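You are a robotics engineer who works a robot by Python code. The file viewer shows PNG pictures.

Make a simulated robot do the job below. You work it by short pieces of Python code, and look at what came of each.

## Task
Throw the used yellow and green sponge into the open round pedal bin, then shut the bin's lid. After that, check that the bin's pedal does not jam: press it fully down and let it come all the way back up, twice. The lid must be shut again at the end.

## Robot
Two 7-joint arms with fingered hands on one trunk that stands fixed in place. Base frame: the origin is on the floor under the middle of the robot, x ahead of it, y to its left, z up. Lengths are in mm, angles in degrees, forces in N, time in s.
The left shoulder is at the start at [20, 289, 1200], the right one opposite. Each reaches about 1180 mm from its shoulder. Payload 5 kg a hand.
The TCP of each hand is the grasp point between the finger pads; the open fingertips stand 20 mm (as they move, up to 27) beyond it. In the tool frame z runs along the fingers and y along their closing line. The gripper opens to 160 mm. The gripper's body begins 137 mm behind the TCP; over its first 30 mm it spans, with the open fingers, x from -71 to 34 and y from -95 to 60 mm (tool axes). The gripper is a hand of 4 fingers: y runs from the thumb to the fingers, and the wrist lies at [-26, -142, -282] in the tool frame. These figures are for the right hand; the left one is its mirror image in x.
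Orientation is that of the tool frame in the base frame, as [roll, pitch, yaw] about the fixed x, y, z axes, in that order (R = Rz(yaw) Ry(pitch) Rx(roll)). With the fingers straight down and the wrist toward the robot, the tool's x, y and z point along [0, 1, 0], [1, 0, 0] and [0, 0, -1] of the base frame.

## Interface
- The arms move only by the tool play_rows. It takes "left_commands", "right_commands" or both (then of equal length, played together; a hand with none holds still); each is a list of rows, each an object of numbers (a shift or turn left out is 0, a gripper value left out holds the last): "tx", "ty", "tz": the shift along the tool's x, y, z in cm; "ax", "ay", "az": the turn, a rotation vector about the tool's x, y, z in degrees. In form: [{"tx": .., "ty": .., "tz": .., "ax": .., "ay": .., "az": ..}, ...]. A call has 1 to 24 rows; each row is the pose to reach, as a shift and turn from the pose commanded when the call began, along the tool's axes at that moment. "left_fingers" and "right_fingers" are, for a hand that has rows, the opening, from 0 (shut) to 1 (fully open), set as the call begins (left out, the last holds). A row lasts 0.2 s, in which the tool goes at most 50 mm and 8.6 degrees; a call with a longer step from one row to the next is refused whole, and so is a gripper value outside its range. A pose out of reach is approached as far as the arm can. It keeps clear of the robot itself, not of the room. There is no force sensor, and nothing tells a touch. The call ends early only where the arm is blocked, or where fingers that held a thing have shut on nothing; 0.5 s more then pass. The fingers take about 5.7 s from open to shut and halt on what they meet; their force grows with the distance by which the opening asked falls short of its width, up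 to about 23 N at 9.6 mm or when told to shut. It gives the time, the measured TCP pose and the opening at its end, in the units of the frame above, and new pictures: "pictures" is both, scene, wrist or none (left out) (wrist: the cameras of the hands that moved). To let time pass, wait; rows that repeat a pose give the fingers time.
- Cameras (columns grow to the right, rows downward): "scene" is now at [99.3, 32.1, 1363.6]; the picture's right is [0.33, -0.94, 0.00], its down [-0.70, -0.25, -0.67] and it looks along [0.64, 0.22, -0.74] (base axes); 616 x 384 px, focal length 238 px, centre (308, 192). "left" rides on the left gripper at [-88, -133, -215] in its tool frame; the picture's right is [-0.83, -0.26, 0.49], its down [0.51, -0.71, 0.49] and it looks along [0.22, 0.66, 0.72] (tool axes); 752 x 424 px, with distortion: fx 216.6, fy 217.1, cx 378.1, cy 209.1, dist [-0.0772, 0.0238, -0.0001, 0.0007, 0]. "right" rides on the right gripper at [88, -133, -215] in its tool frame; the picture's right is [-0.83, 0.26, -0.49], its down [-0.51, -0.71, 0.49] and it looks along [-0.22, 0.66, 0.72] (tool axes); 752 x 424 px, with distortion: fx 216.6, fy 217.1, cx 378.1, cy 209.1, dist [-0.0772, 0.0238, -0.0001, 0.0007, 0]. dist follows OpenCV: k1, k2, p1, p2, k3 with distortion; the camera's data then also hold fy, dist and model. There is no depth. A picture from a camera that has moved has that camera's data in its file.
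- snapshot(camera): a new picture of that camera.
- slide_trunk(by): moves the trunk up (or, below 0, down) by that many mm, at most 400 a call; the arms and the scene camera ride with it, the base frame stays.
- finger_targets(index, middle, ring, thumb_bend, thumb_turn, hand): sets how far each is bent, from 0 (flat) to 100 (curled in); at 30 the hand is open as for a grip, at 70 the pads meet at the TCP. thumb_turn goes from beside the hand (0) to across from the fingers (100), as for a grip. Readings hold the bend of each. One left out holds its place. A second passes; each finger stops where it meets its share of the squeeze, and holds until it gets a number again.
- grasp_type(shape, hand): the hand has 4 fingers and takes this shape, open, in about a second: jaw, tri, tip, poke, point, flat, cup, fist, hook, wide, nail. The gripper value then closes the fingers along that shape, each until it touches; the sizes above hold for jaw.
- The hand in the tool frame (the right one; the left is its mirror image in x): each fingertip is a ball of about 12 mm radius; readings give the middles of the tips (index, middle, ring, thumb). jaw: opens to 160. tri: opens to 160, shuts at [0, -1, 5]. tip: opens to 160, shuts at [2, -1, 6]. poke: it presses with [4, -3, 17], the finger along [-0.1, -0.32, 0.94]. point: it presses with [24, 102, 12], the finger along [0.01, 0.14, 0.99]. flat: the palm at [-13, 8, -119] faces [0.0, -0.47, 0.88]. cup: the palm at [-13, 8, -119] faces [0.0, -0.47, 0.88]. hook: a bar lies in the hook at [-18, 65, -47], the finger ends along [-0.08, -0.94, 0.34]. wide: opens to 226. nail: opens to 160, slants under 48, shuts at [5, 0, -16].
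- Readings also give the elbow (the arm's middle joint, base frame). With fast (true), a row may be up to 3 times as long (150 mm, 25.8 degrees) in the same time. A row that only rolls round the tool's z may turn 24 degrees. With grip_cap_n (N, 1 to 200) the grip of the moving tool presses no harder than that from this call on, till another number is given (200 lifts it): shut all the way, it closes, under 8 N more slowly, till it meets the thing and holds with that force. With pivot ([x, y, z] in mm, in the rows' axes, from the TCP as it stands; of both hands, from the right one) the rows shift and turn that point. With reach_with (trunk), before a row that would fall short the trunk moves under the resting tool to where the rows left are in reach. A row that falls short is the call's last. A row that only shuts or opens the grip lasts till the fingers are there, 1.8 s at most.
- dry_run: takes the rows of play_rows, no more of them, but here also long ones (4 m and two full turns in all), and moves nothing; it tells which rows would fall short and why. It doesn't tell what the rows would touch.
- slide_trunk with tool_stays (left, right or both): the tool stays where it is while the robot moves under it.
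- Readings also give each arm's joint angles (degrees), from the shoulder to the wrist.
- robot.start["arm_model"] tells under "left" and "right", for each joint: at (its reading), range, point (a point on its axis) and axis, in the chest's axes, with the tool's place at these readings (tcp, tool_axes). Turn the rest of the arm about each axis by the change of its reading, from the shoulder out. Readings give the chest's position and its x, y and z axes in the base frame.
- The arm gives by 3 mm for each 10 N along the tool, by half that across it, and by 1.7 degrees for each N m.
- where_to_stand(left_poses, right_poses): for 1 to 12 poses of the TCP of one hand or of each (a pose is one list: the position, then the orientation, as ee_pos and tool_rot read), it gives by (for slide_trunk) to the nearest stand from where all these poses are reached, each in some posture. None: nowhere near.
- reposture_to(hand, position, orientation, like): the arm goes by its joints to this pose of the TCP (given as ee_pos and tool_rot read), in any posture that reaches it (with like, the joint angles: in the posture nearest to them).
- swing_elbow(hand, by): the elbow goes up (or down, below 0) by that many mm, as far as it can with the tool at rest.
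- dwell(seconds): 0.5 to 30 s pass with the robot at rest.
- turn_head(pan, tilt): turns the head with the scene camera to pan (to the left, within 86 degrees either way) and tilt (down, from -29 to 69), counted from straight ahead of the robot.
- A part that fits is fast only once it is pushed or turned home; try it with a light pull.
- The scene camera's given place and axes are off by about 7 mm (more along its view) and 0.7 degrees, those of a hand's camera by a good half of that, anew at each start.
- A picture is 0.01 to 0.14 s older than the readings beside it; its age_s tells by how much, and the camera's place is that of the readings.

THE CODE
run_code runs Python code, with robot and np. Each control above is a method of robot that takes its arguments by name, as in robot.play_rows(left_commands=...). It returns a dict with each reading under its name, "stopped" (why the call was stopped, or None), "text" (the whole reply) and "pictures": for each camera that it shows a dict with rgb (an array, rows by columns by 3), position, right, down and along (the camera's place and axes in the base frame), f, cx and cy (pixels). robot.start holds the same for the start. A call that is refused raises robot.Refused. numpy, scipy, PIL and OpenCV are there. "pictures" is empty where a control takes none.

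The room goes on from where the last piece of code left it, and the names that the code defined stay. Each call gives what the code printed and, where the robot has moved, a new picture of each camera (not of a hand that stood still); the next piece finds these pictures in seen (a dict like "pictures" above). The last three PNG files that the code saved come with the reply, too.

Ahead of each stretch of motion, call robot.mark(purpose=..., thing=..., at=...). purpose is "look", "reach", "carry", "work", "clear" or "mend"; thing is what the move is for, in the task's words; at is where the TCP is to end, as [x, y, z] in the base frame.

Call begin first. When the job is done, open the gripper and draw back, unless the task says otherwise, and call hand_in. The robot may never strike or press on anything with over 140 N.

Request:
begin()

```text
The code runs in /workdir/runs/start0.
time: 0.0
left_ee_pos: [549.1, 577.6, 1009.0]
left_tool_rot: [-179.9, 0.1, 90.0]
left_opening: 159.9
left_shape: jaw
left_bend: [30.0, 30.0, 30.0, 30.0, 97.0]
left_fingertips: [[-11.0, 91.9, 4.7], [18.4, 91.8, 6.2], [47.9, 93.3, -0.3], [1.0, -92.5, 3.2]]
left_joint angles: [152.7, 4.0, -45.0, 118.5, -95.6, 38.2, 70.9]
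left_elbow: [245.8, 346.0, 1582.8]
right_ee_pos: [661.5, 37.5, 976.8]
right_tool_rot: [-179.9, 0.1, 90.1]
right_opening: 159.2
right_shape: jaw
right_bend: [30.0, 30.0, 30.0, 30.0, 97.0]
right_fingertips: [[10.6, 91.0, 4.8], [-18.6, 91.6, 6.1], [-48.1, 93.3, -0.9], [0.6, -92.6, 2.7]]
right_joint angles: [137.9, 0.9, 43.2, 105.4, 88.9, 42.4, -79.5]
right_elbow: [338.3, -269.1, 1515.9]
trunk travel left (down, up): [-202.0, 488.0]
chest position: [8.6, 2.4, 1200.4]
chest axes: [[1.0, 0.0004, -0.0068], [-0.0004, 1.0, -0.0028], [0.0068, 0.0028, 1.0]]
head pan, tilt: [19.3, 47.3]
at 0 s; pictures: scene, right, left
```

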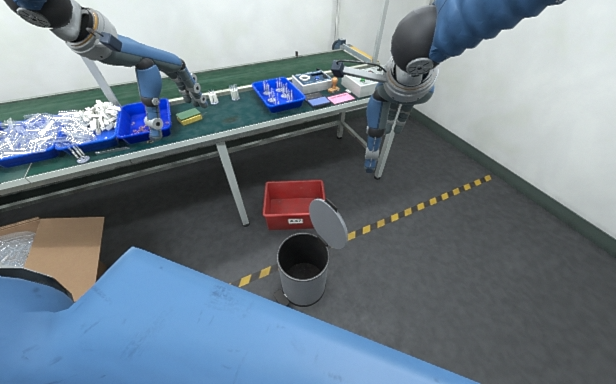

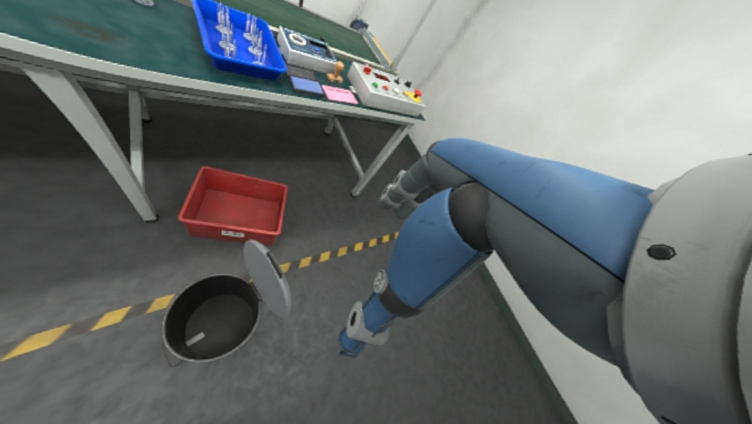

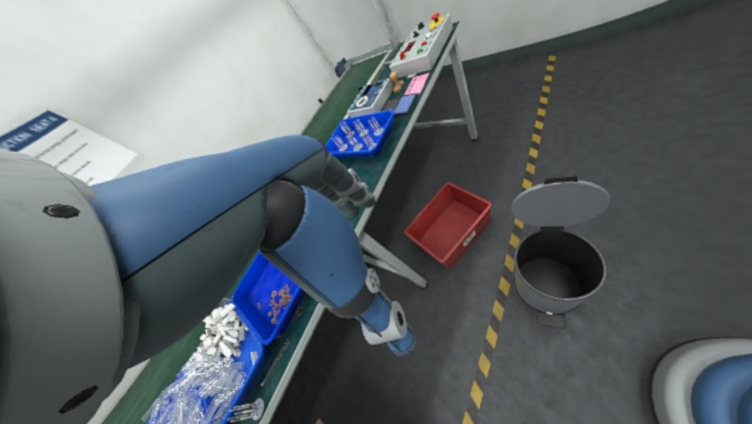

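```python
from PIL import Image
import cv2, json
S=robot.start
print(S.keys())
for k,p in S['pictures'].items():
    print(k,{a:(b if a!='rgb' else b.shape) for a,b in p.items()})
print(S['arm_model'])
def crop(p,box,sc,name):
    im=Image.fromarray(np.asarray(p['rgb']).astype('uint8')).crop(box)
    im=im.resize((im.width*sc,im.height*sc),Image.BICUBIC); im.save(name)
P=S['pictures']
crop(P['scene'],(250,180,380,320),7,'a.png')
crop(P['scene'],(130,60,260,160),8,'b.png')
crop(P['left'],(490,160,630,340),6,'c.png')
```

```text
dict_keys(['stopped', 'text', 'time', 'left_ee_pos', 'left_tool_rot', 'left_opening', 'left_shape', 'left_bend', 'left_fingertips', 'left_joint angles', 'left_elbow', 'right_ee_pos', 'right_tool_rot', 'right_opening', 'right_shape', 'right_bend', 'right_fingertips', 'right_joint angles', 'right_elbow', 'trunk travel left (down, up)', 'chest position', 'chest axes', 'head pan, tilt', 'pictures', 'arm_model'])
scene {'position': array([  99.3,   32.1, 1363.6]), 'right': array([ 3.311e-01, -9.436e-01,  4.000e-04]), 'down': array([-0.6979, -0.2452, -0.6729]), 'along': array([ 0.6351,  0.2225, -0.7397]), 'f': 238.4, 'cx': 308.0, 'cy': 192.0, 'age_s': 0.023, 'rgb': (384, 616, 3)}
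right {'position': array([ 528.2,  126.6, 1191.7]), 'right': array([ 0.2599, -0.8334,  0.4877]), 'down': array([-0.7101, -0.5072, -0.4883]), 'along': array([ 0.6543, -0.2195, -0.7237]), 'f': 216.6, 'cx': 378.1, 'cy': 209.1, 'fy': 217.1, 'dist': array([-0.0772,  0.0238, -0.0001,  0.0007,  0.    ]), 'model': 'radial', 'age_s': 0.039, 'rgb': (424, 752, 3)}
left {'position': array([ 415.5,  489.7, 1224.6]), 'right': array([-0.2588, -0.8348, -0.486 ]), 'down': array([-0.7099,  0.5055, -0.4904]), 'along': array([ 0.6551,  0.218 , -0.7234]), 'f': 216.6, 'cx': 378.1, 'cy': 209.1, 'fy': 217.1, 'dist': array([-0.0772,  0.0238, -0.0001,  0.0007,  0.    ]), 'model': 'radial', 'age_s': 0.026, 'rgb': (424, 752, 3)}
{'left': {'at': [152.74, 3.99, -44.96, 118.54, -95.57, 38.25, 70.85], 'range': [[-66.0, 170.0], [-23.0, 147.0], [-147.0, 147.0], [2.0, 144.0], [-164.0, 164.0], [-115.0, 115.0], [-172.0, 172.0]], 'point': [[11.9, 204.9, 1.6], [11.9, 285.7, 1.8], [72.3, 294.7, 121.2], [234.6, 340.1, 387.3], [300.6, 431.6, 310.3], [390.3, 596.6, 101.7], [423.9, 596.8, 58.2]], 'axis': [[0.0, -1.0, -0.0028], [-0.892, -0.0013, 0.452], [-0.4509, -0.067, -0.8901], [-0.6526, 0.7051, 0.2775], [-0.3195, -0.5881, 0.743], [-0.7471, -0.3259, -0.5793], [-0.6118, -0.0037, 0.791]], 'slides': [False, False, False, False, False, False, False], 'tcp': [536.3, 571.5, -178.5], 'tool_axes': [[-0.0005, 1.0, 0.0043], [0.9999, 0.0004, 0.0125], [0.0125, 0.0043, -0.9999]]}, 'right': {'at': [137.92, 0.88, 43.2, 105.43, 88.88, 42.37, -79.49], 'range': [[-66.0, 170.0], [-23.0, 147.0], [-147.0, 147.0], [2.0, 144.0], [-164.0, 164.0], [-115.0, 115.0], [-172.0, 172.0]], 'point': [[11.9, -211.6, 0.4], [11.9, -292.4, 0.2], [101.1, -294.8, 100.4], [328.4, -276.5, 317.6], [402.5, -182.8, 251.4], [502.0, 4.1, 67.1], [535.6, 4.3,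 23.6]], 'axis': [[0.0, -1.0, -0.0028], [0.7467, 0.0019, -0.6651], [0.665, -0.0175, 0.7466], [-0.5038, 0.7275, 0.4657], [0.3545, 0.6658, -0.6566], [-0.7778, -0.1799, -0.6023], [0.6117, 0.0039, -0.7911]], 'slides': [False, False, False, False, False, False, False], 'tcp': [647.9, 31.8, -212.9], 'tool_axes': [[-0.0003, 1.0, 0.0046], [0.9999, 0.0003, 0.0124], [0.0124, 0.0046, -0.9999]]}}
at 0 s; pictures: a.png, b.png, c.png
```

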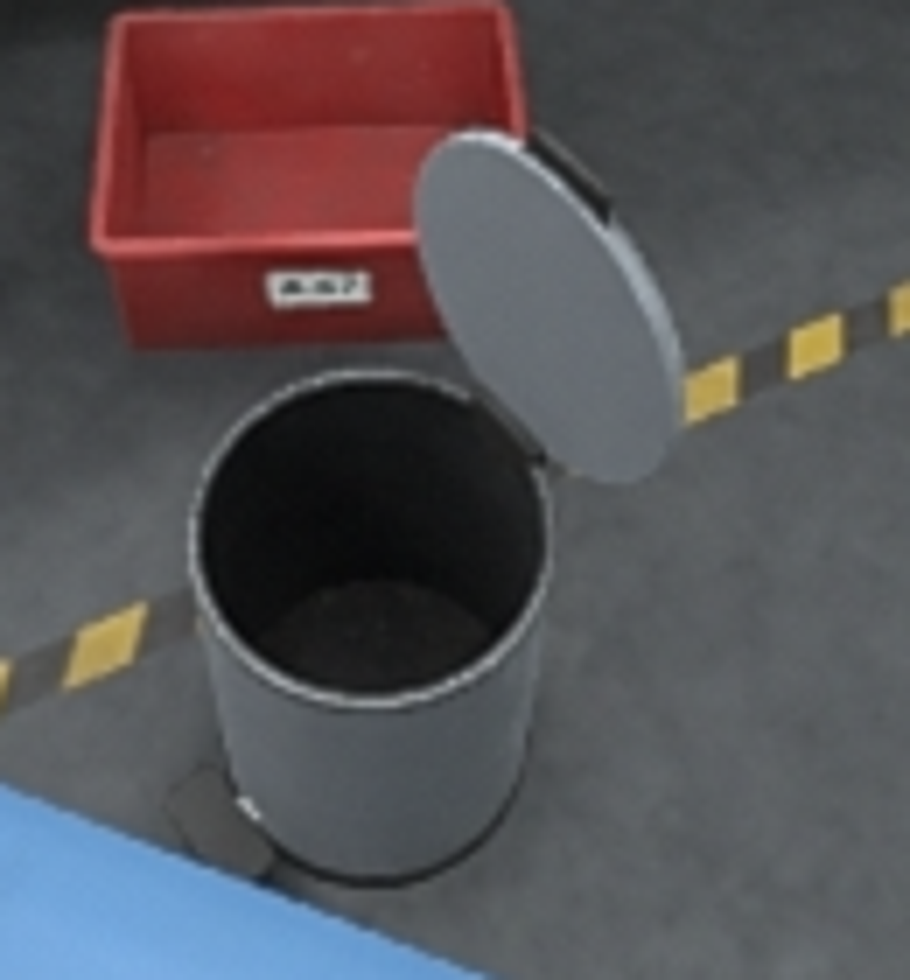

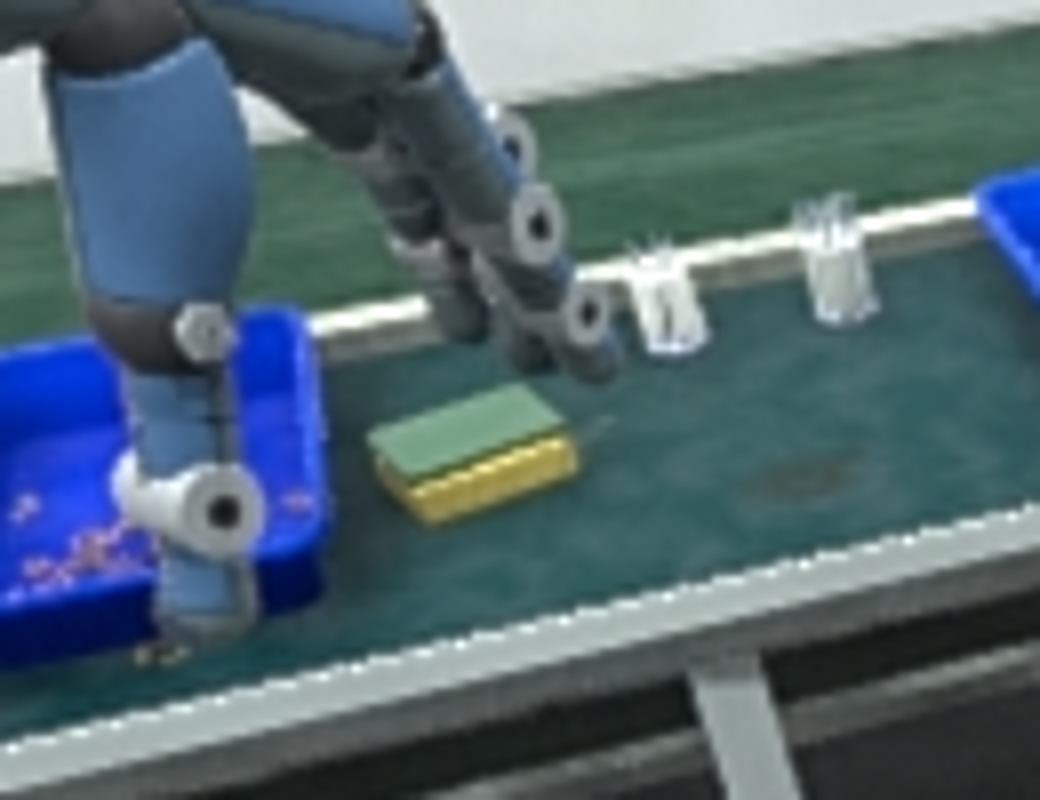

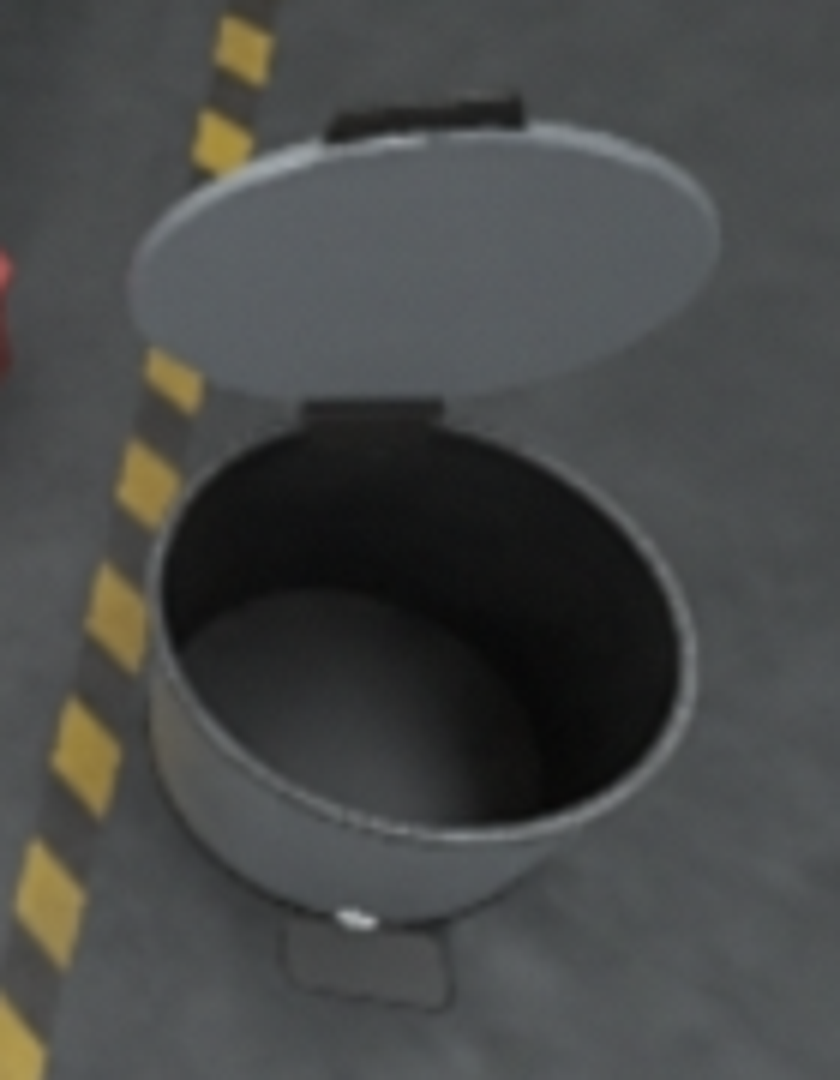

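```python
from scipy.spatial.transform import Rotation as Rot
from scipy.optimize import least_squares
def Kd(p):
    K=np.array([[p['f'],0,p['cx']],[0,p.get('fy',p['f']),p['cy']],[0,0,1.]])
    return K,np.array(p.get('dist',np.zeros(5)),float)
def Rc(p):
    M=np.array([p['right'],p['down'],p['along']],float)
    u,s,vt=np.linalg.svd(M); return u@vt
def ray(p,uv):
    K,d=Kd(p)
    n=cv2.undistortPointsIter(np.array([[uv]],float),K,d,None,None,(3,100,1e-9))[0,0]
    r=Rc(p).T@np.array([n[0],n[1],1]); return np.array(p['position'],float),r/np.linalg.norm(r)
def proj(p,X):
    X=np.atleast_2d(np.array(X,float)); K,d=Kd(p)
    c=(X-p['position'])@Rc(p).T
    return cv2.projectPoints(c,np.zeros(3),np.zeros(3),K,d)[0][:,0]
def onz(p,uv,z):
    o,r=ray(p,uv); return o+r*(z-o[2])/r[2]
def tri(*obs):
    A=np.zeros((3,3));b=np.zeros(3);rs=[]
    for p,uv in obs:
        o,r=ray(p,uv);M=np.eye(3)-np.outer(r,r);A+=M;b+=M@o;rs.append((o,M))
    X=np.linalg.solve(A,b)
    return X.round(1),[round(float(np.linalg.norm(M@(X-o))),1) for o,M in rs]
def cz(box,sc,x,y): return (box[0]+x/sc-0.5, box[1]+y/sc-0.5)
np.set_printoptions(suppress=True,precision=2,linewidth=150)
crop(P['right'],(150,230,310,380),6,'a.png')
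crop(P['right'],(0,0,440,200),3,'b.png')
crop(P['scene'],(0,0,616,384),2,'c.png')
```

```text
at 0 s; pictures: a.png, b.png, c.png
```

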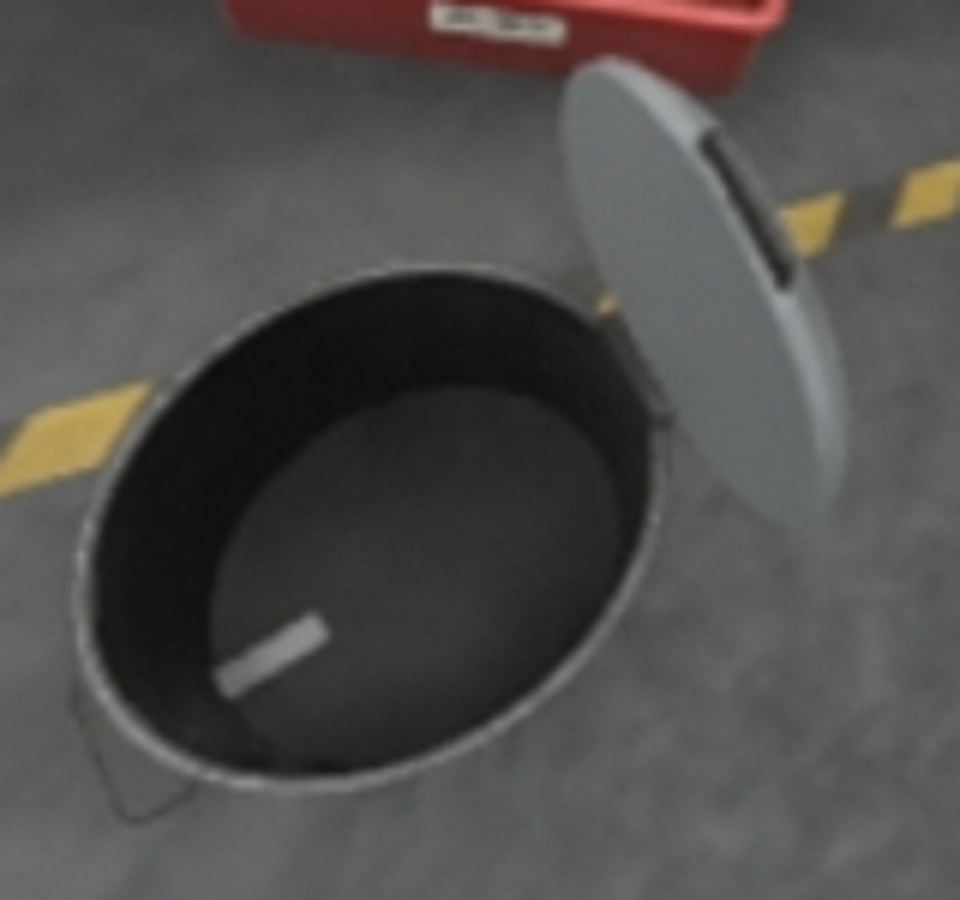

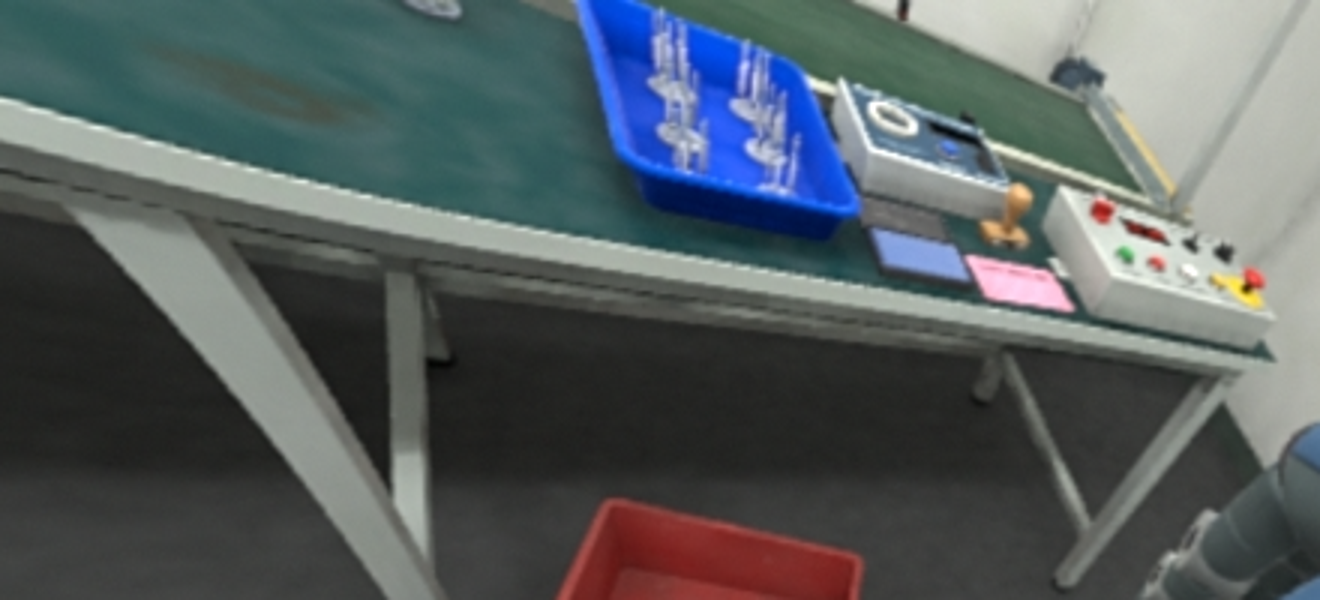

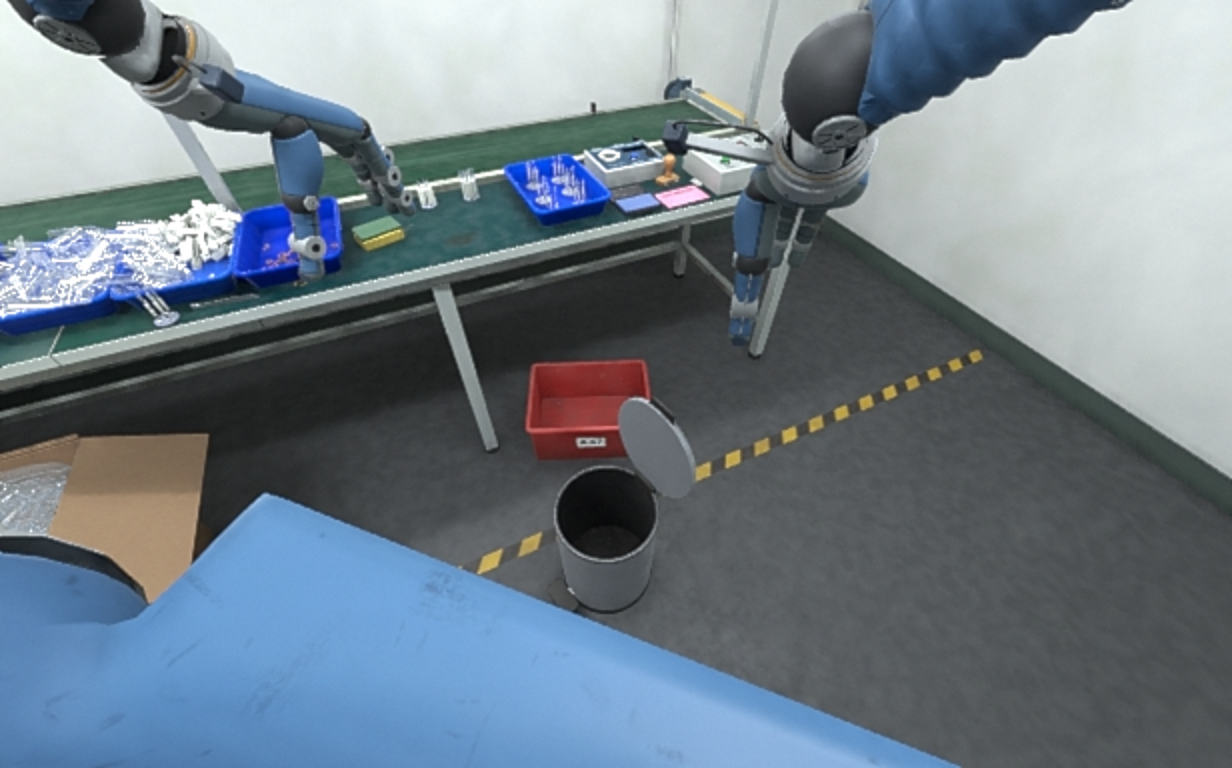

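```python
bs=((250,180),7); bl=((490,160),6); br=((150,230),6)
s=lambda x,y:(P['scene'],cz(*bs,x,y)); l=lambda x,y:(P['left'],cz(*bl,x,y)); r=lambda x,y:(P['right'],cz(*br,x,y))
rim=[s(*q) for q in [(195,540),(215,460),(280,395),(370,372),(450,385),(550,520),(530,610),(460,680),(370,703),(280,682),(220,620)]]+\
[l(*q) for q in [(155,590),(190,490),(260,437),(520,455),(620,525),(688,650),(650,765),(560,822),(450,835),(330,812),(230,745),(175,670)]]+\
[r(*q) for q in [(82,590),(110,470),(200,360),(320,287),(440,266),(550,290),(658,500),(610,620),(500,720),(380,775),(280,785),(170,760),(100,680)]]
def res(v):
    return [np.linalg.norm(onz(p,uv,v[2])[:2]-v[:2])-v[3] for p,uv in rim]
o=least_squares(res,[550,200,300,110]);print('rim',o.x,o.fun.round(1))
print('hinge A',tri(s(474,397),l(303,405),r(615,318)))
print('hinge B',tri(s(543,460),l(443,402),r(670,420)))
print('tab A',tri(s(533,135),l(332,113),r(710,135)))
print('tab B',tri(s(611,205),l(522,95),r(792,280)))
print('pedal c1',tri(s(163,800),l(283,987),r(72,705)))
print('pedal c2',tri(l(452,1010),r(130,823)))
print('pedal link',tri(s(248,808),l(357,918)))
print('pedal inner c',tri(s(275,855),l(445,930)), tri(s(215,768),l(283,925)))
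# bench
b2=((0,0),3); rr=lambda x,y:(P['right'],cz(*b2,x,y)); ss=lambda x,y:(P['scene'],cz((0,0),2,x,y))
s8=lambda x,y:(P['scene'],cz((130,60),8,x,y))
print('stain',tri(s8(805,478),rr(275,95)))
print('pink',tri(ss(682,197),rr(1020,283),(P['left'],(417,83))))
print('blue',tri(ss(638,204),rr(920,253),(P['left'],(405,103))))
print('leg foot',tri(ss(491,448),(P['right'],(150,219)),(P['left'],(424,285))))
```

```text
rim [587.71 234.71 355.9  118.18] [-7.  -5.8 -2.8 -1.2  3.1  4.6  4.   3.7  1.8 -0.3 -6.2  1.1  3.1  3.9 -2.4 -2.9 -1.7 -2.6 -2.5 -2.7 -0.3 -1.2 -0.6  4.5  5.9  3.9  2.  -1.4 -3.6
 -4.4 -2.6 -2.4  0.9  2.4  5.3  4.6]
hinge A (array([707.2, 197.9, 356.6]), [3.9, 6.9, 4.4])
hinge B (array([671.6, 140.6, 360.9]), [4.9, 5.5, 6.2])
tab A (array([734.4, 181.9, 612.6]), [5.6, 5.4, 6.6])
tab B (array([696.1, 123.2, 614.6]), [4.2, 5.2, 5.8])
pedal c1 (array([461.5, 362.9,  60. ]), [5.6, 7.9, 9.3])
pedal c2 (array([418.7, 292.2,  87.2]), [2.6, 2.6])
pedal link (array([487.5, 299. ,  39.9]), [0.6, 0.6])
pedal inner c (array([459.5, 262. ,  57.7]), [2.8, 2.8]) (array([505.2, 339.2,  32.9]), [3.9, 3.9])
stain (array([897.4, 685.6, 788.4]), [1.3, 1.3])
pink (array([1311.6,  282.4,  764.6]), [8.9, 9.2, 6.8])
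blue (array([1214.4,  374.5,  776.8]), [9.0, 7.7, 4.7])
leg foot (array([828.1, 744.9,  31.3]), [7.0, 6.1, 5.0])
at 0 s; pictures: none, as the robot has not moved
```

```python
def yellow(p,name,sc=2):
    im=np.asarray(p['rgb']).astype(float)
    y=(im[...,0]+im[...,1])/2-im[...,2]
    m=((y>28)&(im[...,0]>im[...,1])&(im[...,1]>0.7*im[...,0])).astype('uint8')
    n,lab,st,c=cv2.connectedComponentsWithStats(m)
    out=[];vis=cv2.resize(np.asarray(p['rgb']).astype('uint8'),None,fx=sc,fy=sc,interpolation=cv2.INTER_CUBIC)
    for i in range(1,n):
        if st[i,4]<8 or st[i,4]>1500: continue
        mm=cv2.dilate((lab==i).astype('uint8'),np.ones((3,3)))>0
        w=np.clip(y-8,0,None)*mm
        yy,xx=np.mgrid[:y.shape[0],:y.shape[1]]
        uv=((w*xx).sum()/w.sum(),(w*yy).sum()/w.sum())
        X=onz(p,uv,0)
        out.append((uv,X,st[i,4]))
    return out
T={}
for k in P:
    T[k]=[t for t in yellow(P[k],k) if abs((t[1][0]-560)*0.63+(t[1][1]-560)*0.77)<200]
    print(k)
    for t in sorted(T[k],key=lambda t:t[1][0]): print(np.round(t[0],1),t[1].round(0),t[2])
```

```text
scene
[244.7 280.3] [497. 559.   0.] 97
[264.6 271.7] [582. 473.   0.] 87
[351.3 235.1] [1000.   43.    0.] 59
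[366.  228.9] [1081.  -41.    0.] 66
[380.4 223. ] [1163. -126.    0.] 57
[394.3 217. ] [1247. -212.    0.] 62
[407.5 211.5] [1328. -296.    0.] 54
[420.3 206. ] [1413. -382.    0.] 53
right
[ 36.1 341.7] [392. 658.   0.] 830
[111.2 317.7] [480. 570.   0.] 439
[160.3 302.9] [567. 484.   0.] 282
[285.  266.6] [917. 137.   0.] 76
[304.8 261.6] [989.  58.   0.] 107
[324.4 256. ] [1072.  -26.    0.] 99
[342.  251.1] [1154. -110.    0.] 84
[358.1 246.3] [1238. -194.    0.] 78
[372.3 242.2] [1320. -277.    0.] 64
[385.4 238.1] [1405. -360.    0.] 57
[395.4 234.3] [1480. -428.    0.] 20
left
[467. 419.] [256. 808.   0.] 92
[476.2 393.9] [321. 730.   0.] 224
[484.  364.6] [405. 645.   0.] 193
[491.2 336.2] [493. 559.   0.] 176
[497.7 309.8] [580. 474.   0.] 152
[503.8 285.5] [664. 389.   0.] 141
[509.2 262.5] [750. 304.   0.] 119
[514.  240.4] [838. 218.   0.] 101
[518.6 223.2] [908. 143.   0.] 61
[526.4 183.6] [1094.  -37.    0.] 85
[530.2 167.9] [1173. -120.    0.] 82
[533.1 152.4] [1259. -205.    0.] 81
[536.1 138.1] [1342. -289.    0.] 74
[538.6 124.4] [1428. -374.    0.] 73
[541.  111.8] [1513. -458.    0.] 64
[543.4  99.8] [1597. -542.    0.] 56
at 0 s; pictures: none, as the robot has not moved
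```

```python
def corr(p,e):
    q=dict(p); R=Rc(p)
    q['position']=np.array(p['position'])+R.T@e[3:6]
    R2=Rot.from_rotvec(np.radians(e[:3])).as_matrix().T@R
    q['right'],q['down'],q['along']=R2
    return q
for k in P: P[k]['cam']=k
tape=[]
for k in T:
    for uv,X,a in T[k]:
        n=round(((X[0]-493)-(X[1]-559))/2/85)
        if (k=='right' and n in(5,12)) or (k=='left' and n in(-3,5,4)) or (k=='right' and n==1): continue
        tape.append((P[k],uv,n))
feats={'hA':[s(474,397),l(303,405),r(615,318)],'hB':[s(543,460),l(443,402),r(670,420)],
 'tA':[s(533,135),l(332,113),r(710,135)],'tB':[s(611,205),l(522,95),r(792,280)],
 'stain':[s8(805,478),rr(275,95)],'pink':[ss(682,197),rr(1020,283),(P['left'],(417,83))],
 'blue':[ss(638,204),rr(920,253),(P['left'],(404.5,103))],
 'label':[s(320,287),r(497,24),(P['left'],(469,238))]}
names=list(feats); X0=np.concatenate([tri(*feats[n])[0] for n in names])
cams=['scene','left','right']
sig=np.array([.45]*3+[4,4,6]+([.25]*3+[2.5,2.5,3.5])*2)
def res(v):
    E={c:v[6*i:6*i+6] for i,c in enumerate(cams)}
    Q={c:corr(P[c],E[c]) for c in cams}
    out=list(v[:18]/sig)
    t=v[18:22]
    for p,uv,n in tape: out+=list((proj(Q[p['cam']],[t[0]+n*t[2],t[1]+n*t[3],0.5])[0]-uv)/0.4)
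    c=v[22:26]
    for p,uv in rim: out.append((np.linalg.norm(onz(Q[p['cam']],uv,c[2])[:2]-c[:2])-c[3])/2)
    for i,n in enumerate(names):
        for p,uv in feats[n]: out+=list((proj(Q[p['cam']],v[26+3*i:29+3*i])[0]-uv)/0.8)
    return np.array(out)
o=least_squares(res,np.r_[np.zeros(18),493,559,85,-85,588,235,356,118,X0])
v=o.x;print(v[:18].reshape(3,6),v[18:22],v[22:26],np.sqrt((o.fun**2).mean()))
for i,n in enumerate(names):print(n,v[26+3*i:29+3*i])
E={c:v[6*i:6*i+6] for i,c in enumerate(cams)}
def C(p,cam=None):
    if cam: p['cam']=cam
    return corr(p,E[p['cam']])
def ctri(*obs): return tri(*[(C(p),uv) for p,uv in obs])
print('pedal c1',ctri(s(163,800),l(283,987),r(72,705)))
print('pedal c2',ctri(l(452,1010),r(130,823)))
print('pedal link',ctri(s(248,808),l(357,918)))
print('pedal inner c',ctri(s(275,855),l(445,930)), ctri(s(215,768),l(283,925)))
for z in (790,810):
  print([onz(C(P['scene']),s8(*q)[1],z).round() for q in [(367,435),(520,382),(570,422),(412,482)]])
for z in (760,780):
  print([onz(C(P['scene']),s8(*q)[1],z).round() for q in [(378,478),(580,468),(427,527)]])
```

```text
[[ 0.08 -0.12 -0.73  0.25 -0.98 -6.26]
 [ 0.14  0.19 -0.08 -0.35  0.99  2.56]
 [ 0.39  0.8  -0.19  0.51  0.56  1.24]] [494.1  555.63  85.14 -85.14] [595.04 230.2  344.9  119.56] 0.6422107222824478
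hA [716.08 192.63 348.36]
hB [679.24 135.5  354.64]
tA [739.37 179.78 611.61]
tB [701.36 120.34 612.62]
stain [935.43 727.   754.16]
pink [1307.55  282.41  772.3 ]
blue [1217.16  375.57  780.41]
label [922.73 408.45 101.25]
pedal c1 (array([469. , 359. ,  33.4]), [3.3, 3.6, 6.2])
pedal c2 (array([425. , 283.7,  46.6]), [2.2, 2.2])
pedal link (array([489. , 295.3,  36.3]), [0.9, 0.9])
pedal inner c (array([461.1, 258.1,  53.6]), [2.8, 2.8]) (array([506.5, 335.8,  29.4]), [3.4, 3.4])
[array([842., 953., 790.]), array([924., 910., 790.]), array([896., 853., 790.]), array([809., 894., 790.])]
[array([816., 921., 810.]), array([896., 880., 810.]), array([868., 824., 810.]), array([785., 865., 810.])]
[array([843., 961., 760.]), array([894., 856., 760.]), array([810., 899., 760.])]
[array([818., 930., 780.]), array([868., 829., 780.]), array([786., 870., 780.])]
at 0 s; pictures: none, as the robot has not moved
```

```python
R0=np.array([[0,1,0],[1,0,0],[0,0,-1.]]).T
def ori(head,pitch=0,roll=0):
    # head: azimuth of tool y; pitch>0: fingers lean toward +y; roll>0: fingers lean toward +x
    return Rot.from_euler('z',head,degrees=True).as_matrix()@R0@Rot.from_euler('x',-pitch,degrees=True).as_matrix()@Rot.from_euler('y',roll,degrees=True).as_matrix()
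def rpy(R): return [float(a) for a in Rot.from_matrix(R).as_euler('xyz',degrees=True)]
def Rof(e): return Rot.from_euler('xyz',e,degrees=True).as_matrix()
print(ori(0,20)[:,2],ori(0,0,20)[:,2])
for pos in ([868,902,780],[841,872,800]):
  for h,p_,r_ in [(62,0,0),(62,8,-10),(62,12,-12),(62,5,-25),(62,18,-10),(50,10,-10)]:
    R=ori(h,p_,r_); w=np.array(pos)+R@[26,-142,-282]
    a=robot.where_to_stand(left_poses=[pos+rpy(R)])
    print(pos,h,p_,r_,w.round(),np.linalg.norm(w[:2]-[20,288]).round(),a['text'][:150])
```

```text
[ 0.34  0.   -0.94] [ 0.    0.34 -0.94]
[868, 902, 780] 62 0 0 [ 778.  789. 1062.] 909.0 by: None
[868, 902, 780] 62 8 -10 [ 718.  779. 1031.] 854.0 by: None
[868, 902, 780] 62 12 -12 [ 702.  769. 1015.] 835.0 by: None
[868, 902, 780] 62 5 -25 [ 666.  825. 1011.] 840.0 by: None
[868, 902, 780] 62 18 -10 [699. 743. 996.] 818.0 by: -200.0
[868, 902, 780] 50 10 -10 [ 690.  806. 1024.] 848.0 by: None
[841, 872, 800] 62 0 0 [ 751.  759. 1082.] 870.0 by: None
[841, 872, 800] 62 8 -10 [ 691.  749. 1051.] 814.0 by: -100.0
[841, 872, 800] 62 12 -12 [ 675.  739. 1035.] 795.0 by: -100.0
[841, 872, 800] 62 5 -25 [ 639.  795. 1031.] 800.0 by: -100.0
[841, 872, 800] 62 18 -10 [ 672.  713. 1016.] 779.0 by: -100.0
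[841, 872, 800] 50 10 -10 [ 663.  776. 1044.] 808.0 by: -100.0
at 0 s; pictures: scene
```

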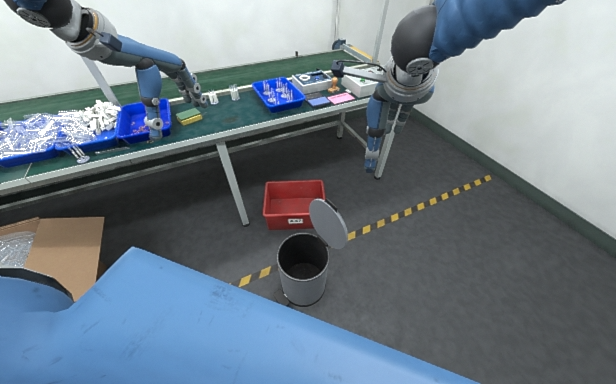

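```python
BC=np.array([595,230.2,345]); HG=np.array([697.7,164,351.]); 
F=np.array([-0.841,0.541,0]); A=np.array([0.541,0.841,0]); Z=np.array([0,0,1.])
tipL=np.array([-24,102,12.])
for h,p_ in [(-32.7,0),(-32.7,10),(-15,5),(0,0),(0,10)]:
    R=ori(h,p_); poses=[list(np.array([465,314,z])-R@tipL)+rpy(R) for z in (15,100)]
    print('pedal',h,p_,robot.where_to_stand(left_poses=[[float(x) for x in q] for q in poses])['text'])
for h,p_ in [(0,0),(-30,10),(20,15)]:
    print('drop',h,p_,robot.where_to_stand(left_poses=[[590,235,370]+rpy(ori(h,p_))])['text'])
for h,p_ in [(0,0),(30,10),(57,15)]:
    print('lid',h,p_,robot.where_to_stand(right_poses=[[680,80,580]+rpy(ori(h,p_)),[520,200,400]+rpy(ori(h,p_))])['text'])
for uv in [(651,395),(665,355),(700,339),(750,339),(655,420)]:
    print('base',[onz(C(P['left']),uv,z).round() for z in (0,100,200)])
for z in (740,760,780,800):
    print(z,[onz(C(p),uv,z)[:2].sum().round() for p,uv in [s8(0,750),s8(1040,502),rr(0,98),rr(600,238),rr(1000,310)]])
crop(P['left'],(200,130,440,424),4,'a.png')
```

```text
pedal -32.7 0 by: -200.0
pedal -32.7 10 by: -200.0
pedal -15 5 by: -200.0
pedal 0 0 by: -200.0
pedal 0 10 by: None
drop 0 0 by: 0.0
drop -30 10 by: -100.0
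drop 20 15 by: -100.0
lid 0 0 by: -200.0
lid 30 10 by: -100.0
lid 57 15 by: -100.0
base [array([200., 197.,   0.]), array([218., 221., 100.]), array([235., 245., 200.])]
base [array([274.,  77.,   0.]), array([285., 111., 100.]), array([297., 145., 200.])]
base [array([292., -31.,   0.]), array([302.,  12., 100.]), array([312.,  54., 200.])]
base [array([ 277., -115.,    0.]), array([288., -65., 100.]), array([300., -16., 200.])]
base [array([155., 240.,   0.]), array([176., 260., 100.]), array([198., 281., 200.])]
740 [np.float64(1576.0), np.float64(1586.0), np.float64(1569.0), np.float64(1577.0), np.float64(1570.0)]
760 [np.float64(1530.0), np.float64(1539.0), np.float64(1529.0), np.float64(1536.0), np.float64(1529.0)]
780 [np.float64(1484.0), np.float64(1493.0), np.float64(1488.0), np.float64(1495.0), np.float64(1489.0)]
800 [np.float64(1438.0), np.float64(1446.0), np.float64(1448.0), np.float64(1454.0), np.float64(1448.0)]
at 0 s; pictures: scene, a.png
```

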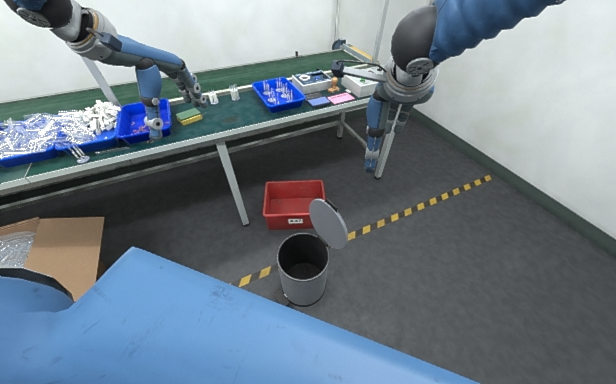

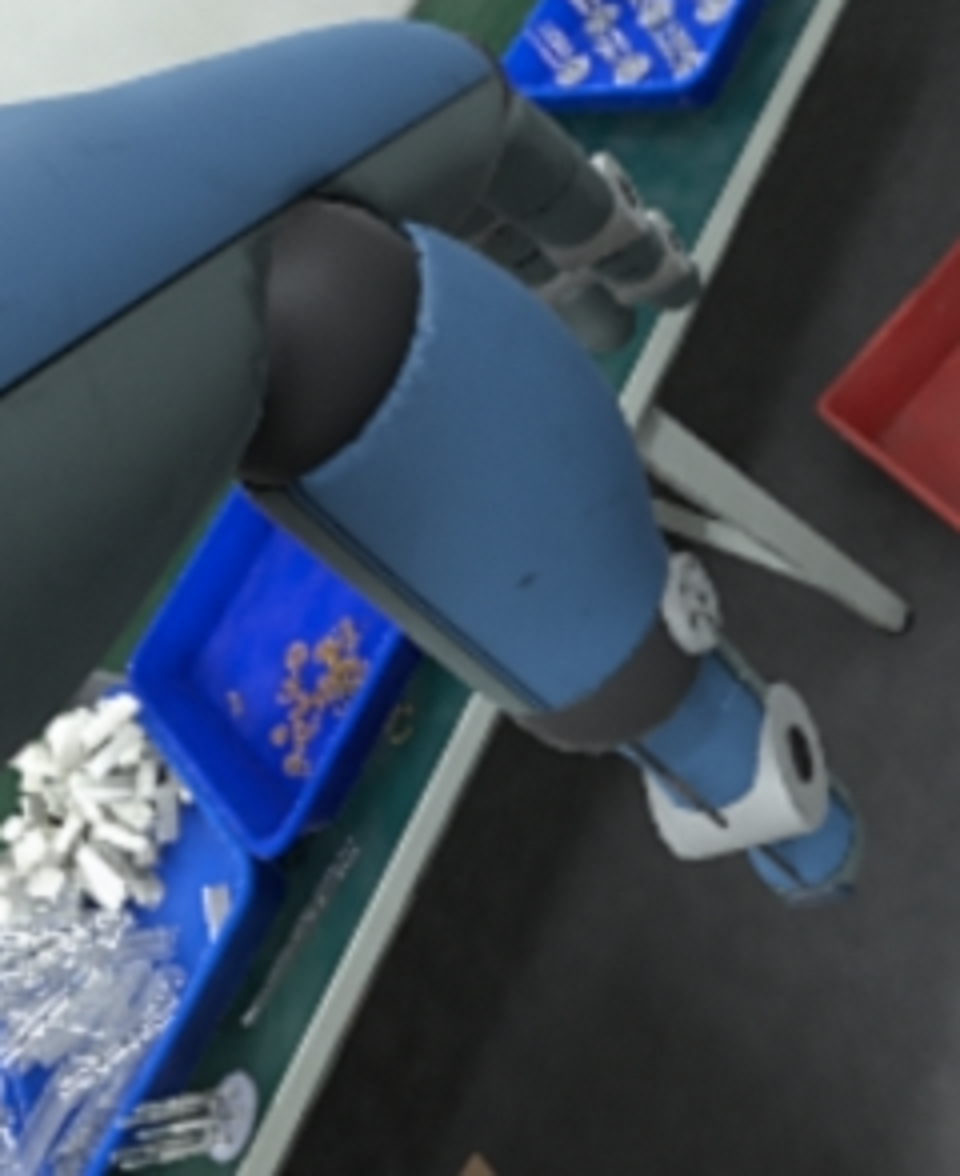

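```python
for z in (740,760,780,800):
    print(z,[onz(C(P['left']),cz((200,130),4,*q),z)[:2].sum().round() for q in [(810,0),(622,390),(476,695),(350,895),(228,1160)]])
robot.mark(purpose='reach',thing='used yellow and green sponge',at=[850,882,790])
st=robot.slide_trunk(by=-100)
print(st['text'])
```

```text
740 [np.float64(1575.0), np.float64(1564.0), np.float64(1559.0), np.float64(1592.0), np.float64(1581.0)]
760 [np.float64(1548.0), np.float64(1537.0), np.float64(1532.0), np.float64(1564.0), np.float64(1553.0)]
780 [np.float64(1520.0), np.float64(1510.0), np.float64(1505.0), np.float64(1535.0), np.float64(1525.0)]
800 [np.float64(1492.0), np.float64(1483.0), np.float64(1478.0), np.float64(1507.0), np.float64(1497.0)]
time: 1.9
left_ee_pos: [550.0, 576.2, 910.3]
left_tool_rot: [-179.9, 0.1, 90.1]
left_opening: 159.9
left_shape: jaw
left_bend: [30.0, 30.0, 30.0, 30.0, 97.0]
left_fingertips: [[-11.0, 91.9, 4.7], [18.4, 91.8, 6.2], [47.9, 93.3, -0.3], [1.0, -92.5, 3.2]]
left_joint angles: [152.7, 4.0, -45.0, 118.4, -95.8, 38.3, 71.2]
left_elbow: [245.9, 344.1, 1484.9]
right_ee_pos: [661.2, 36.2, 878.2]
right_tool_rot: [-179.9, 0.1, 90.1]
right_opening: 159.2
right_shape: jaw
right_bend: [30.0, 30.0, 30.0, 30.0, 97.0]
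right_fingertips: [[10.6, 91.0, 4.8], [-18.6, 91.6, 6.1], [-48.1, 93.3, -0.9], [0.6, -92.6, 2.7]]
right_joint angles: [137.8, 0.9, 43.3, 105.2, 89.2, 42.5, -79.9]
right_elbow: [339.9, -273.7, 1414.3]
trunk travel left (down, up): [-102.0, 588.0]
chest position: [7.4, 3.4, 1099.0]
chest axes: [[1.0, 0.0, -0.0065], [0.0, 1.0, -0.0026], [0.0065, 0.0026, 1.0]]
head pan, tilt: [19.3, 47.3]
at 2 s; pictures: scene, right, left
```

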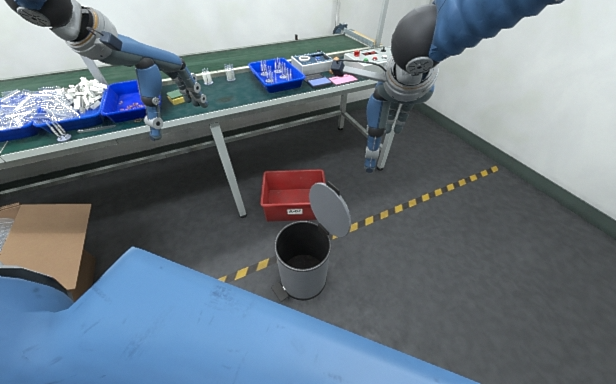

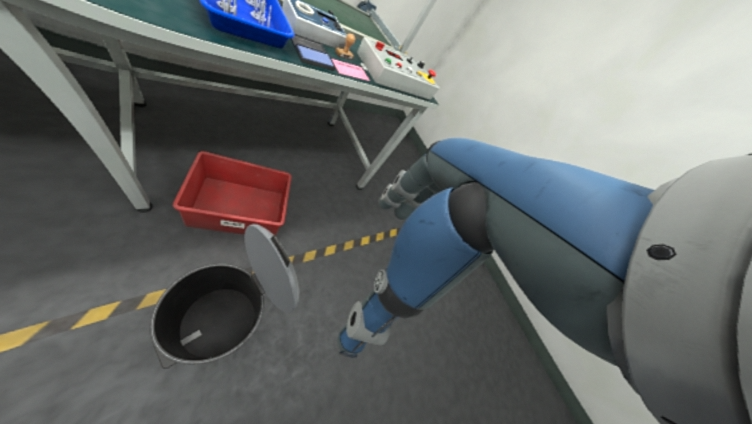

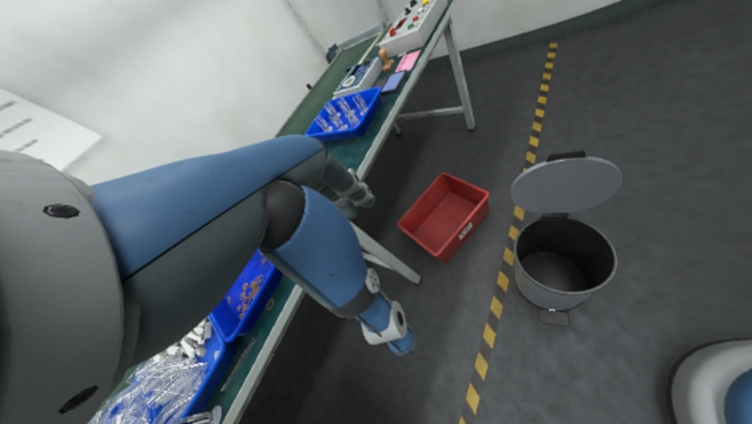

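```python
def keep(seen):
    Q={k:dict(v) for k,v in seen.items()}
    for k in Q: Q[k]['cam']=k
    return Q
P1=keep(seen)
crop(P1['scene'],(130,40,260,140),8,'a.png')
crop(P1['scene'],(250,170,380,310),7,'b.png')
crop(P1['left'],(490,140,640,340),5,'c.png')
print(P1['scene']['position'],P1['scene']['along'])
```

```text
[  98.4   31.5 1263.7] [ 0.64  0.22 -0.74]
at 2 s; pictures: a.png, b.png, c.png
```

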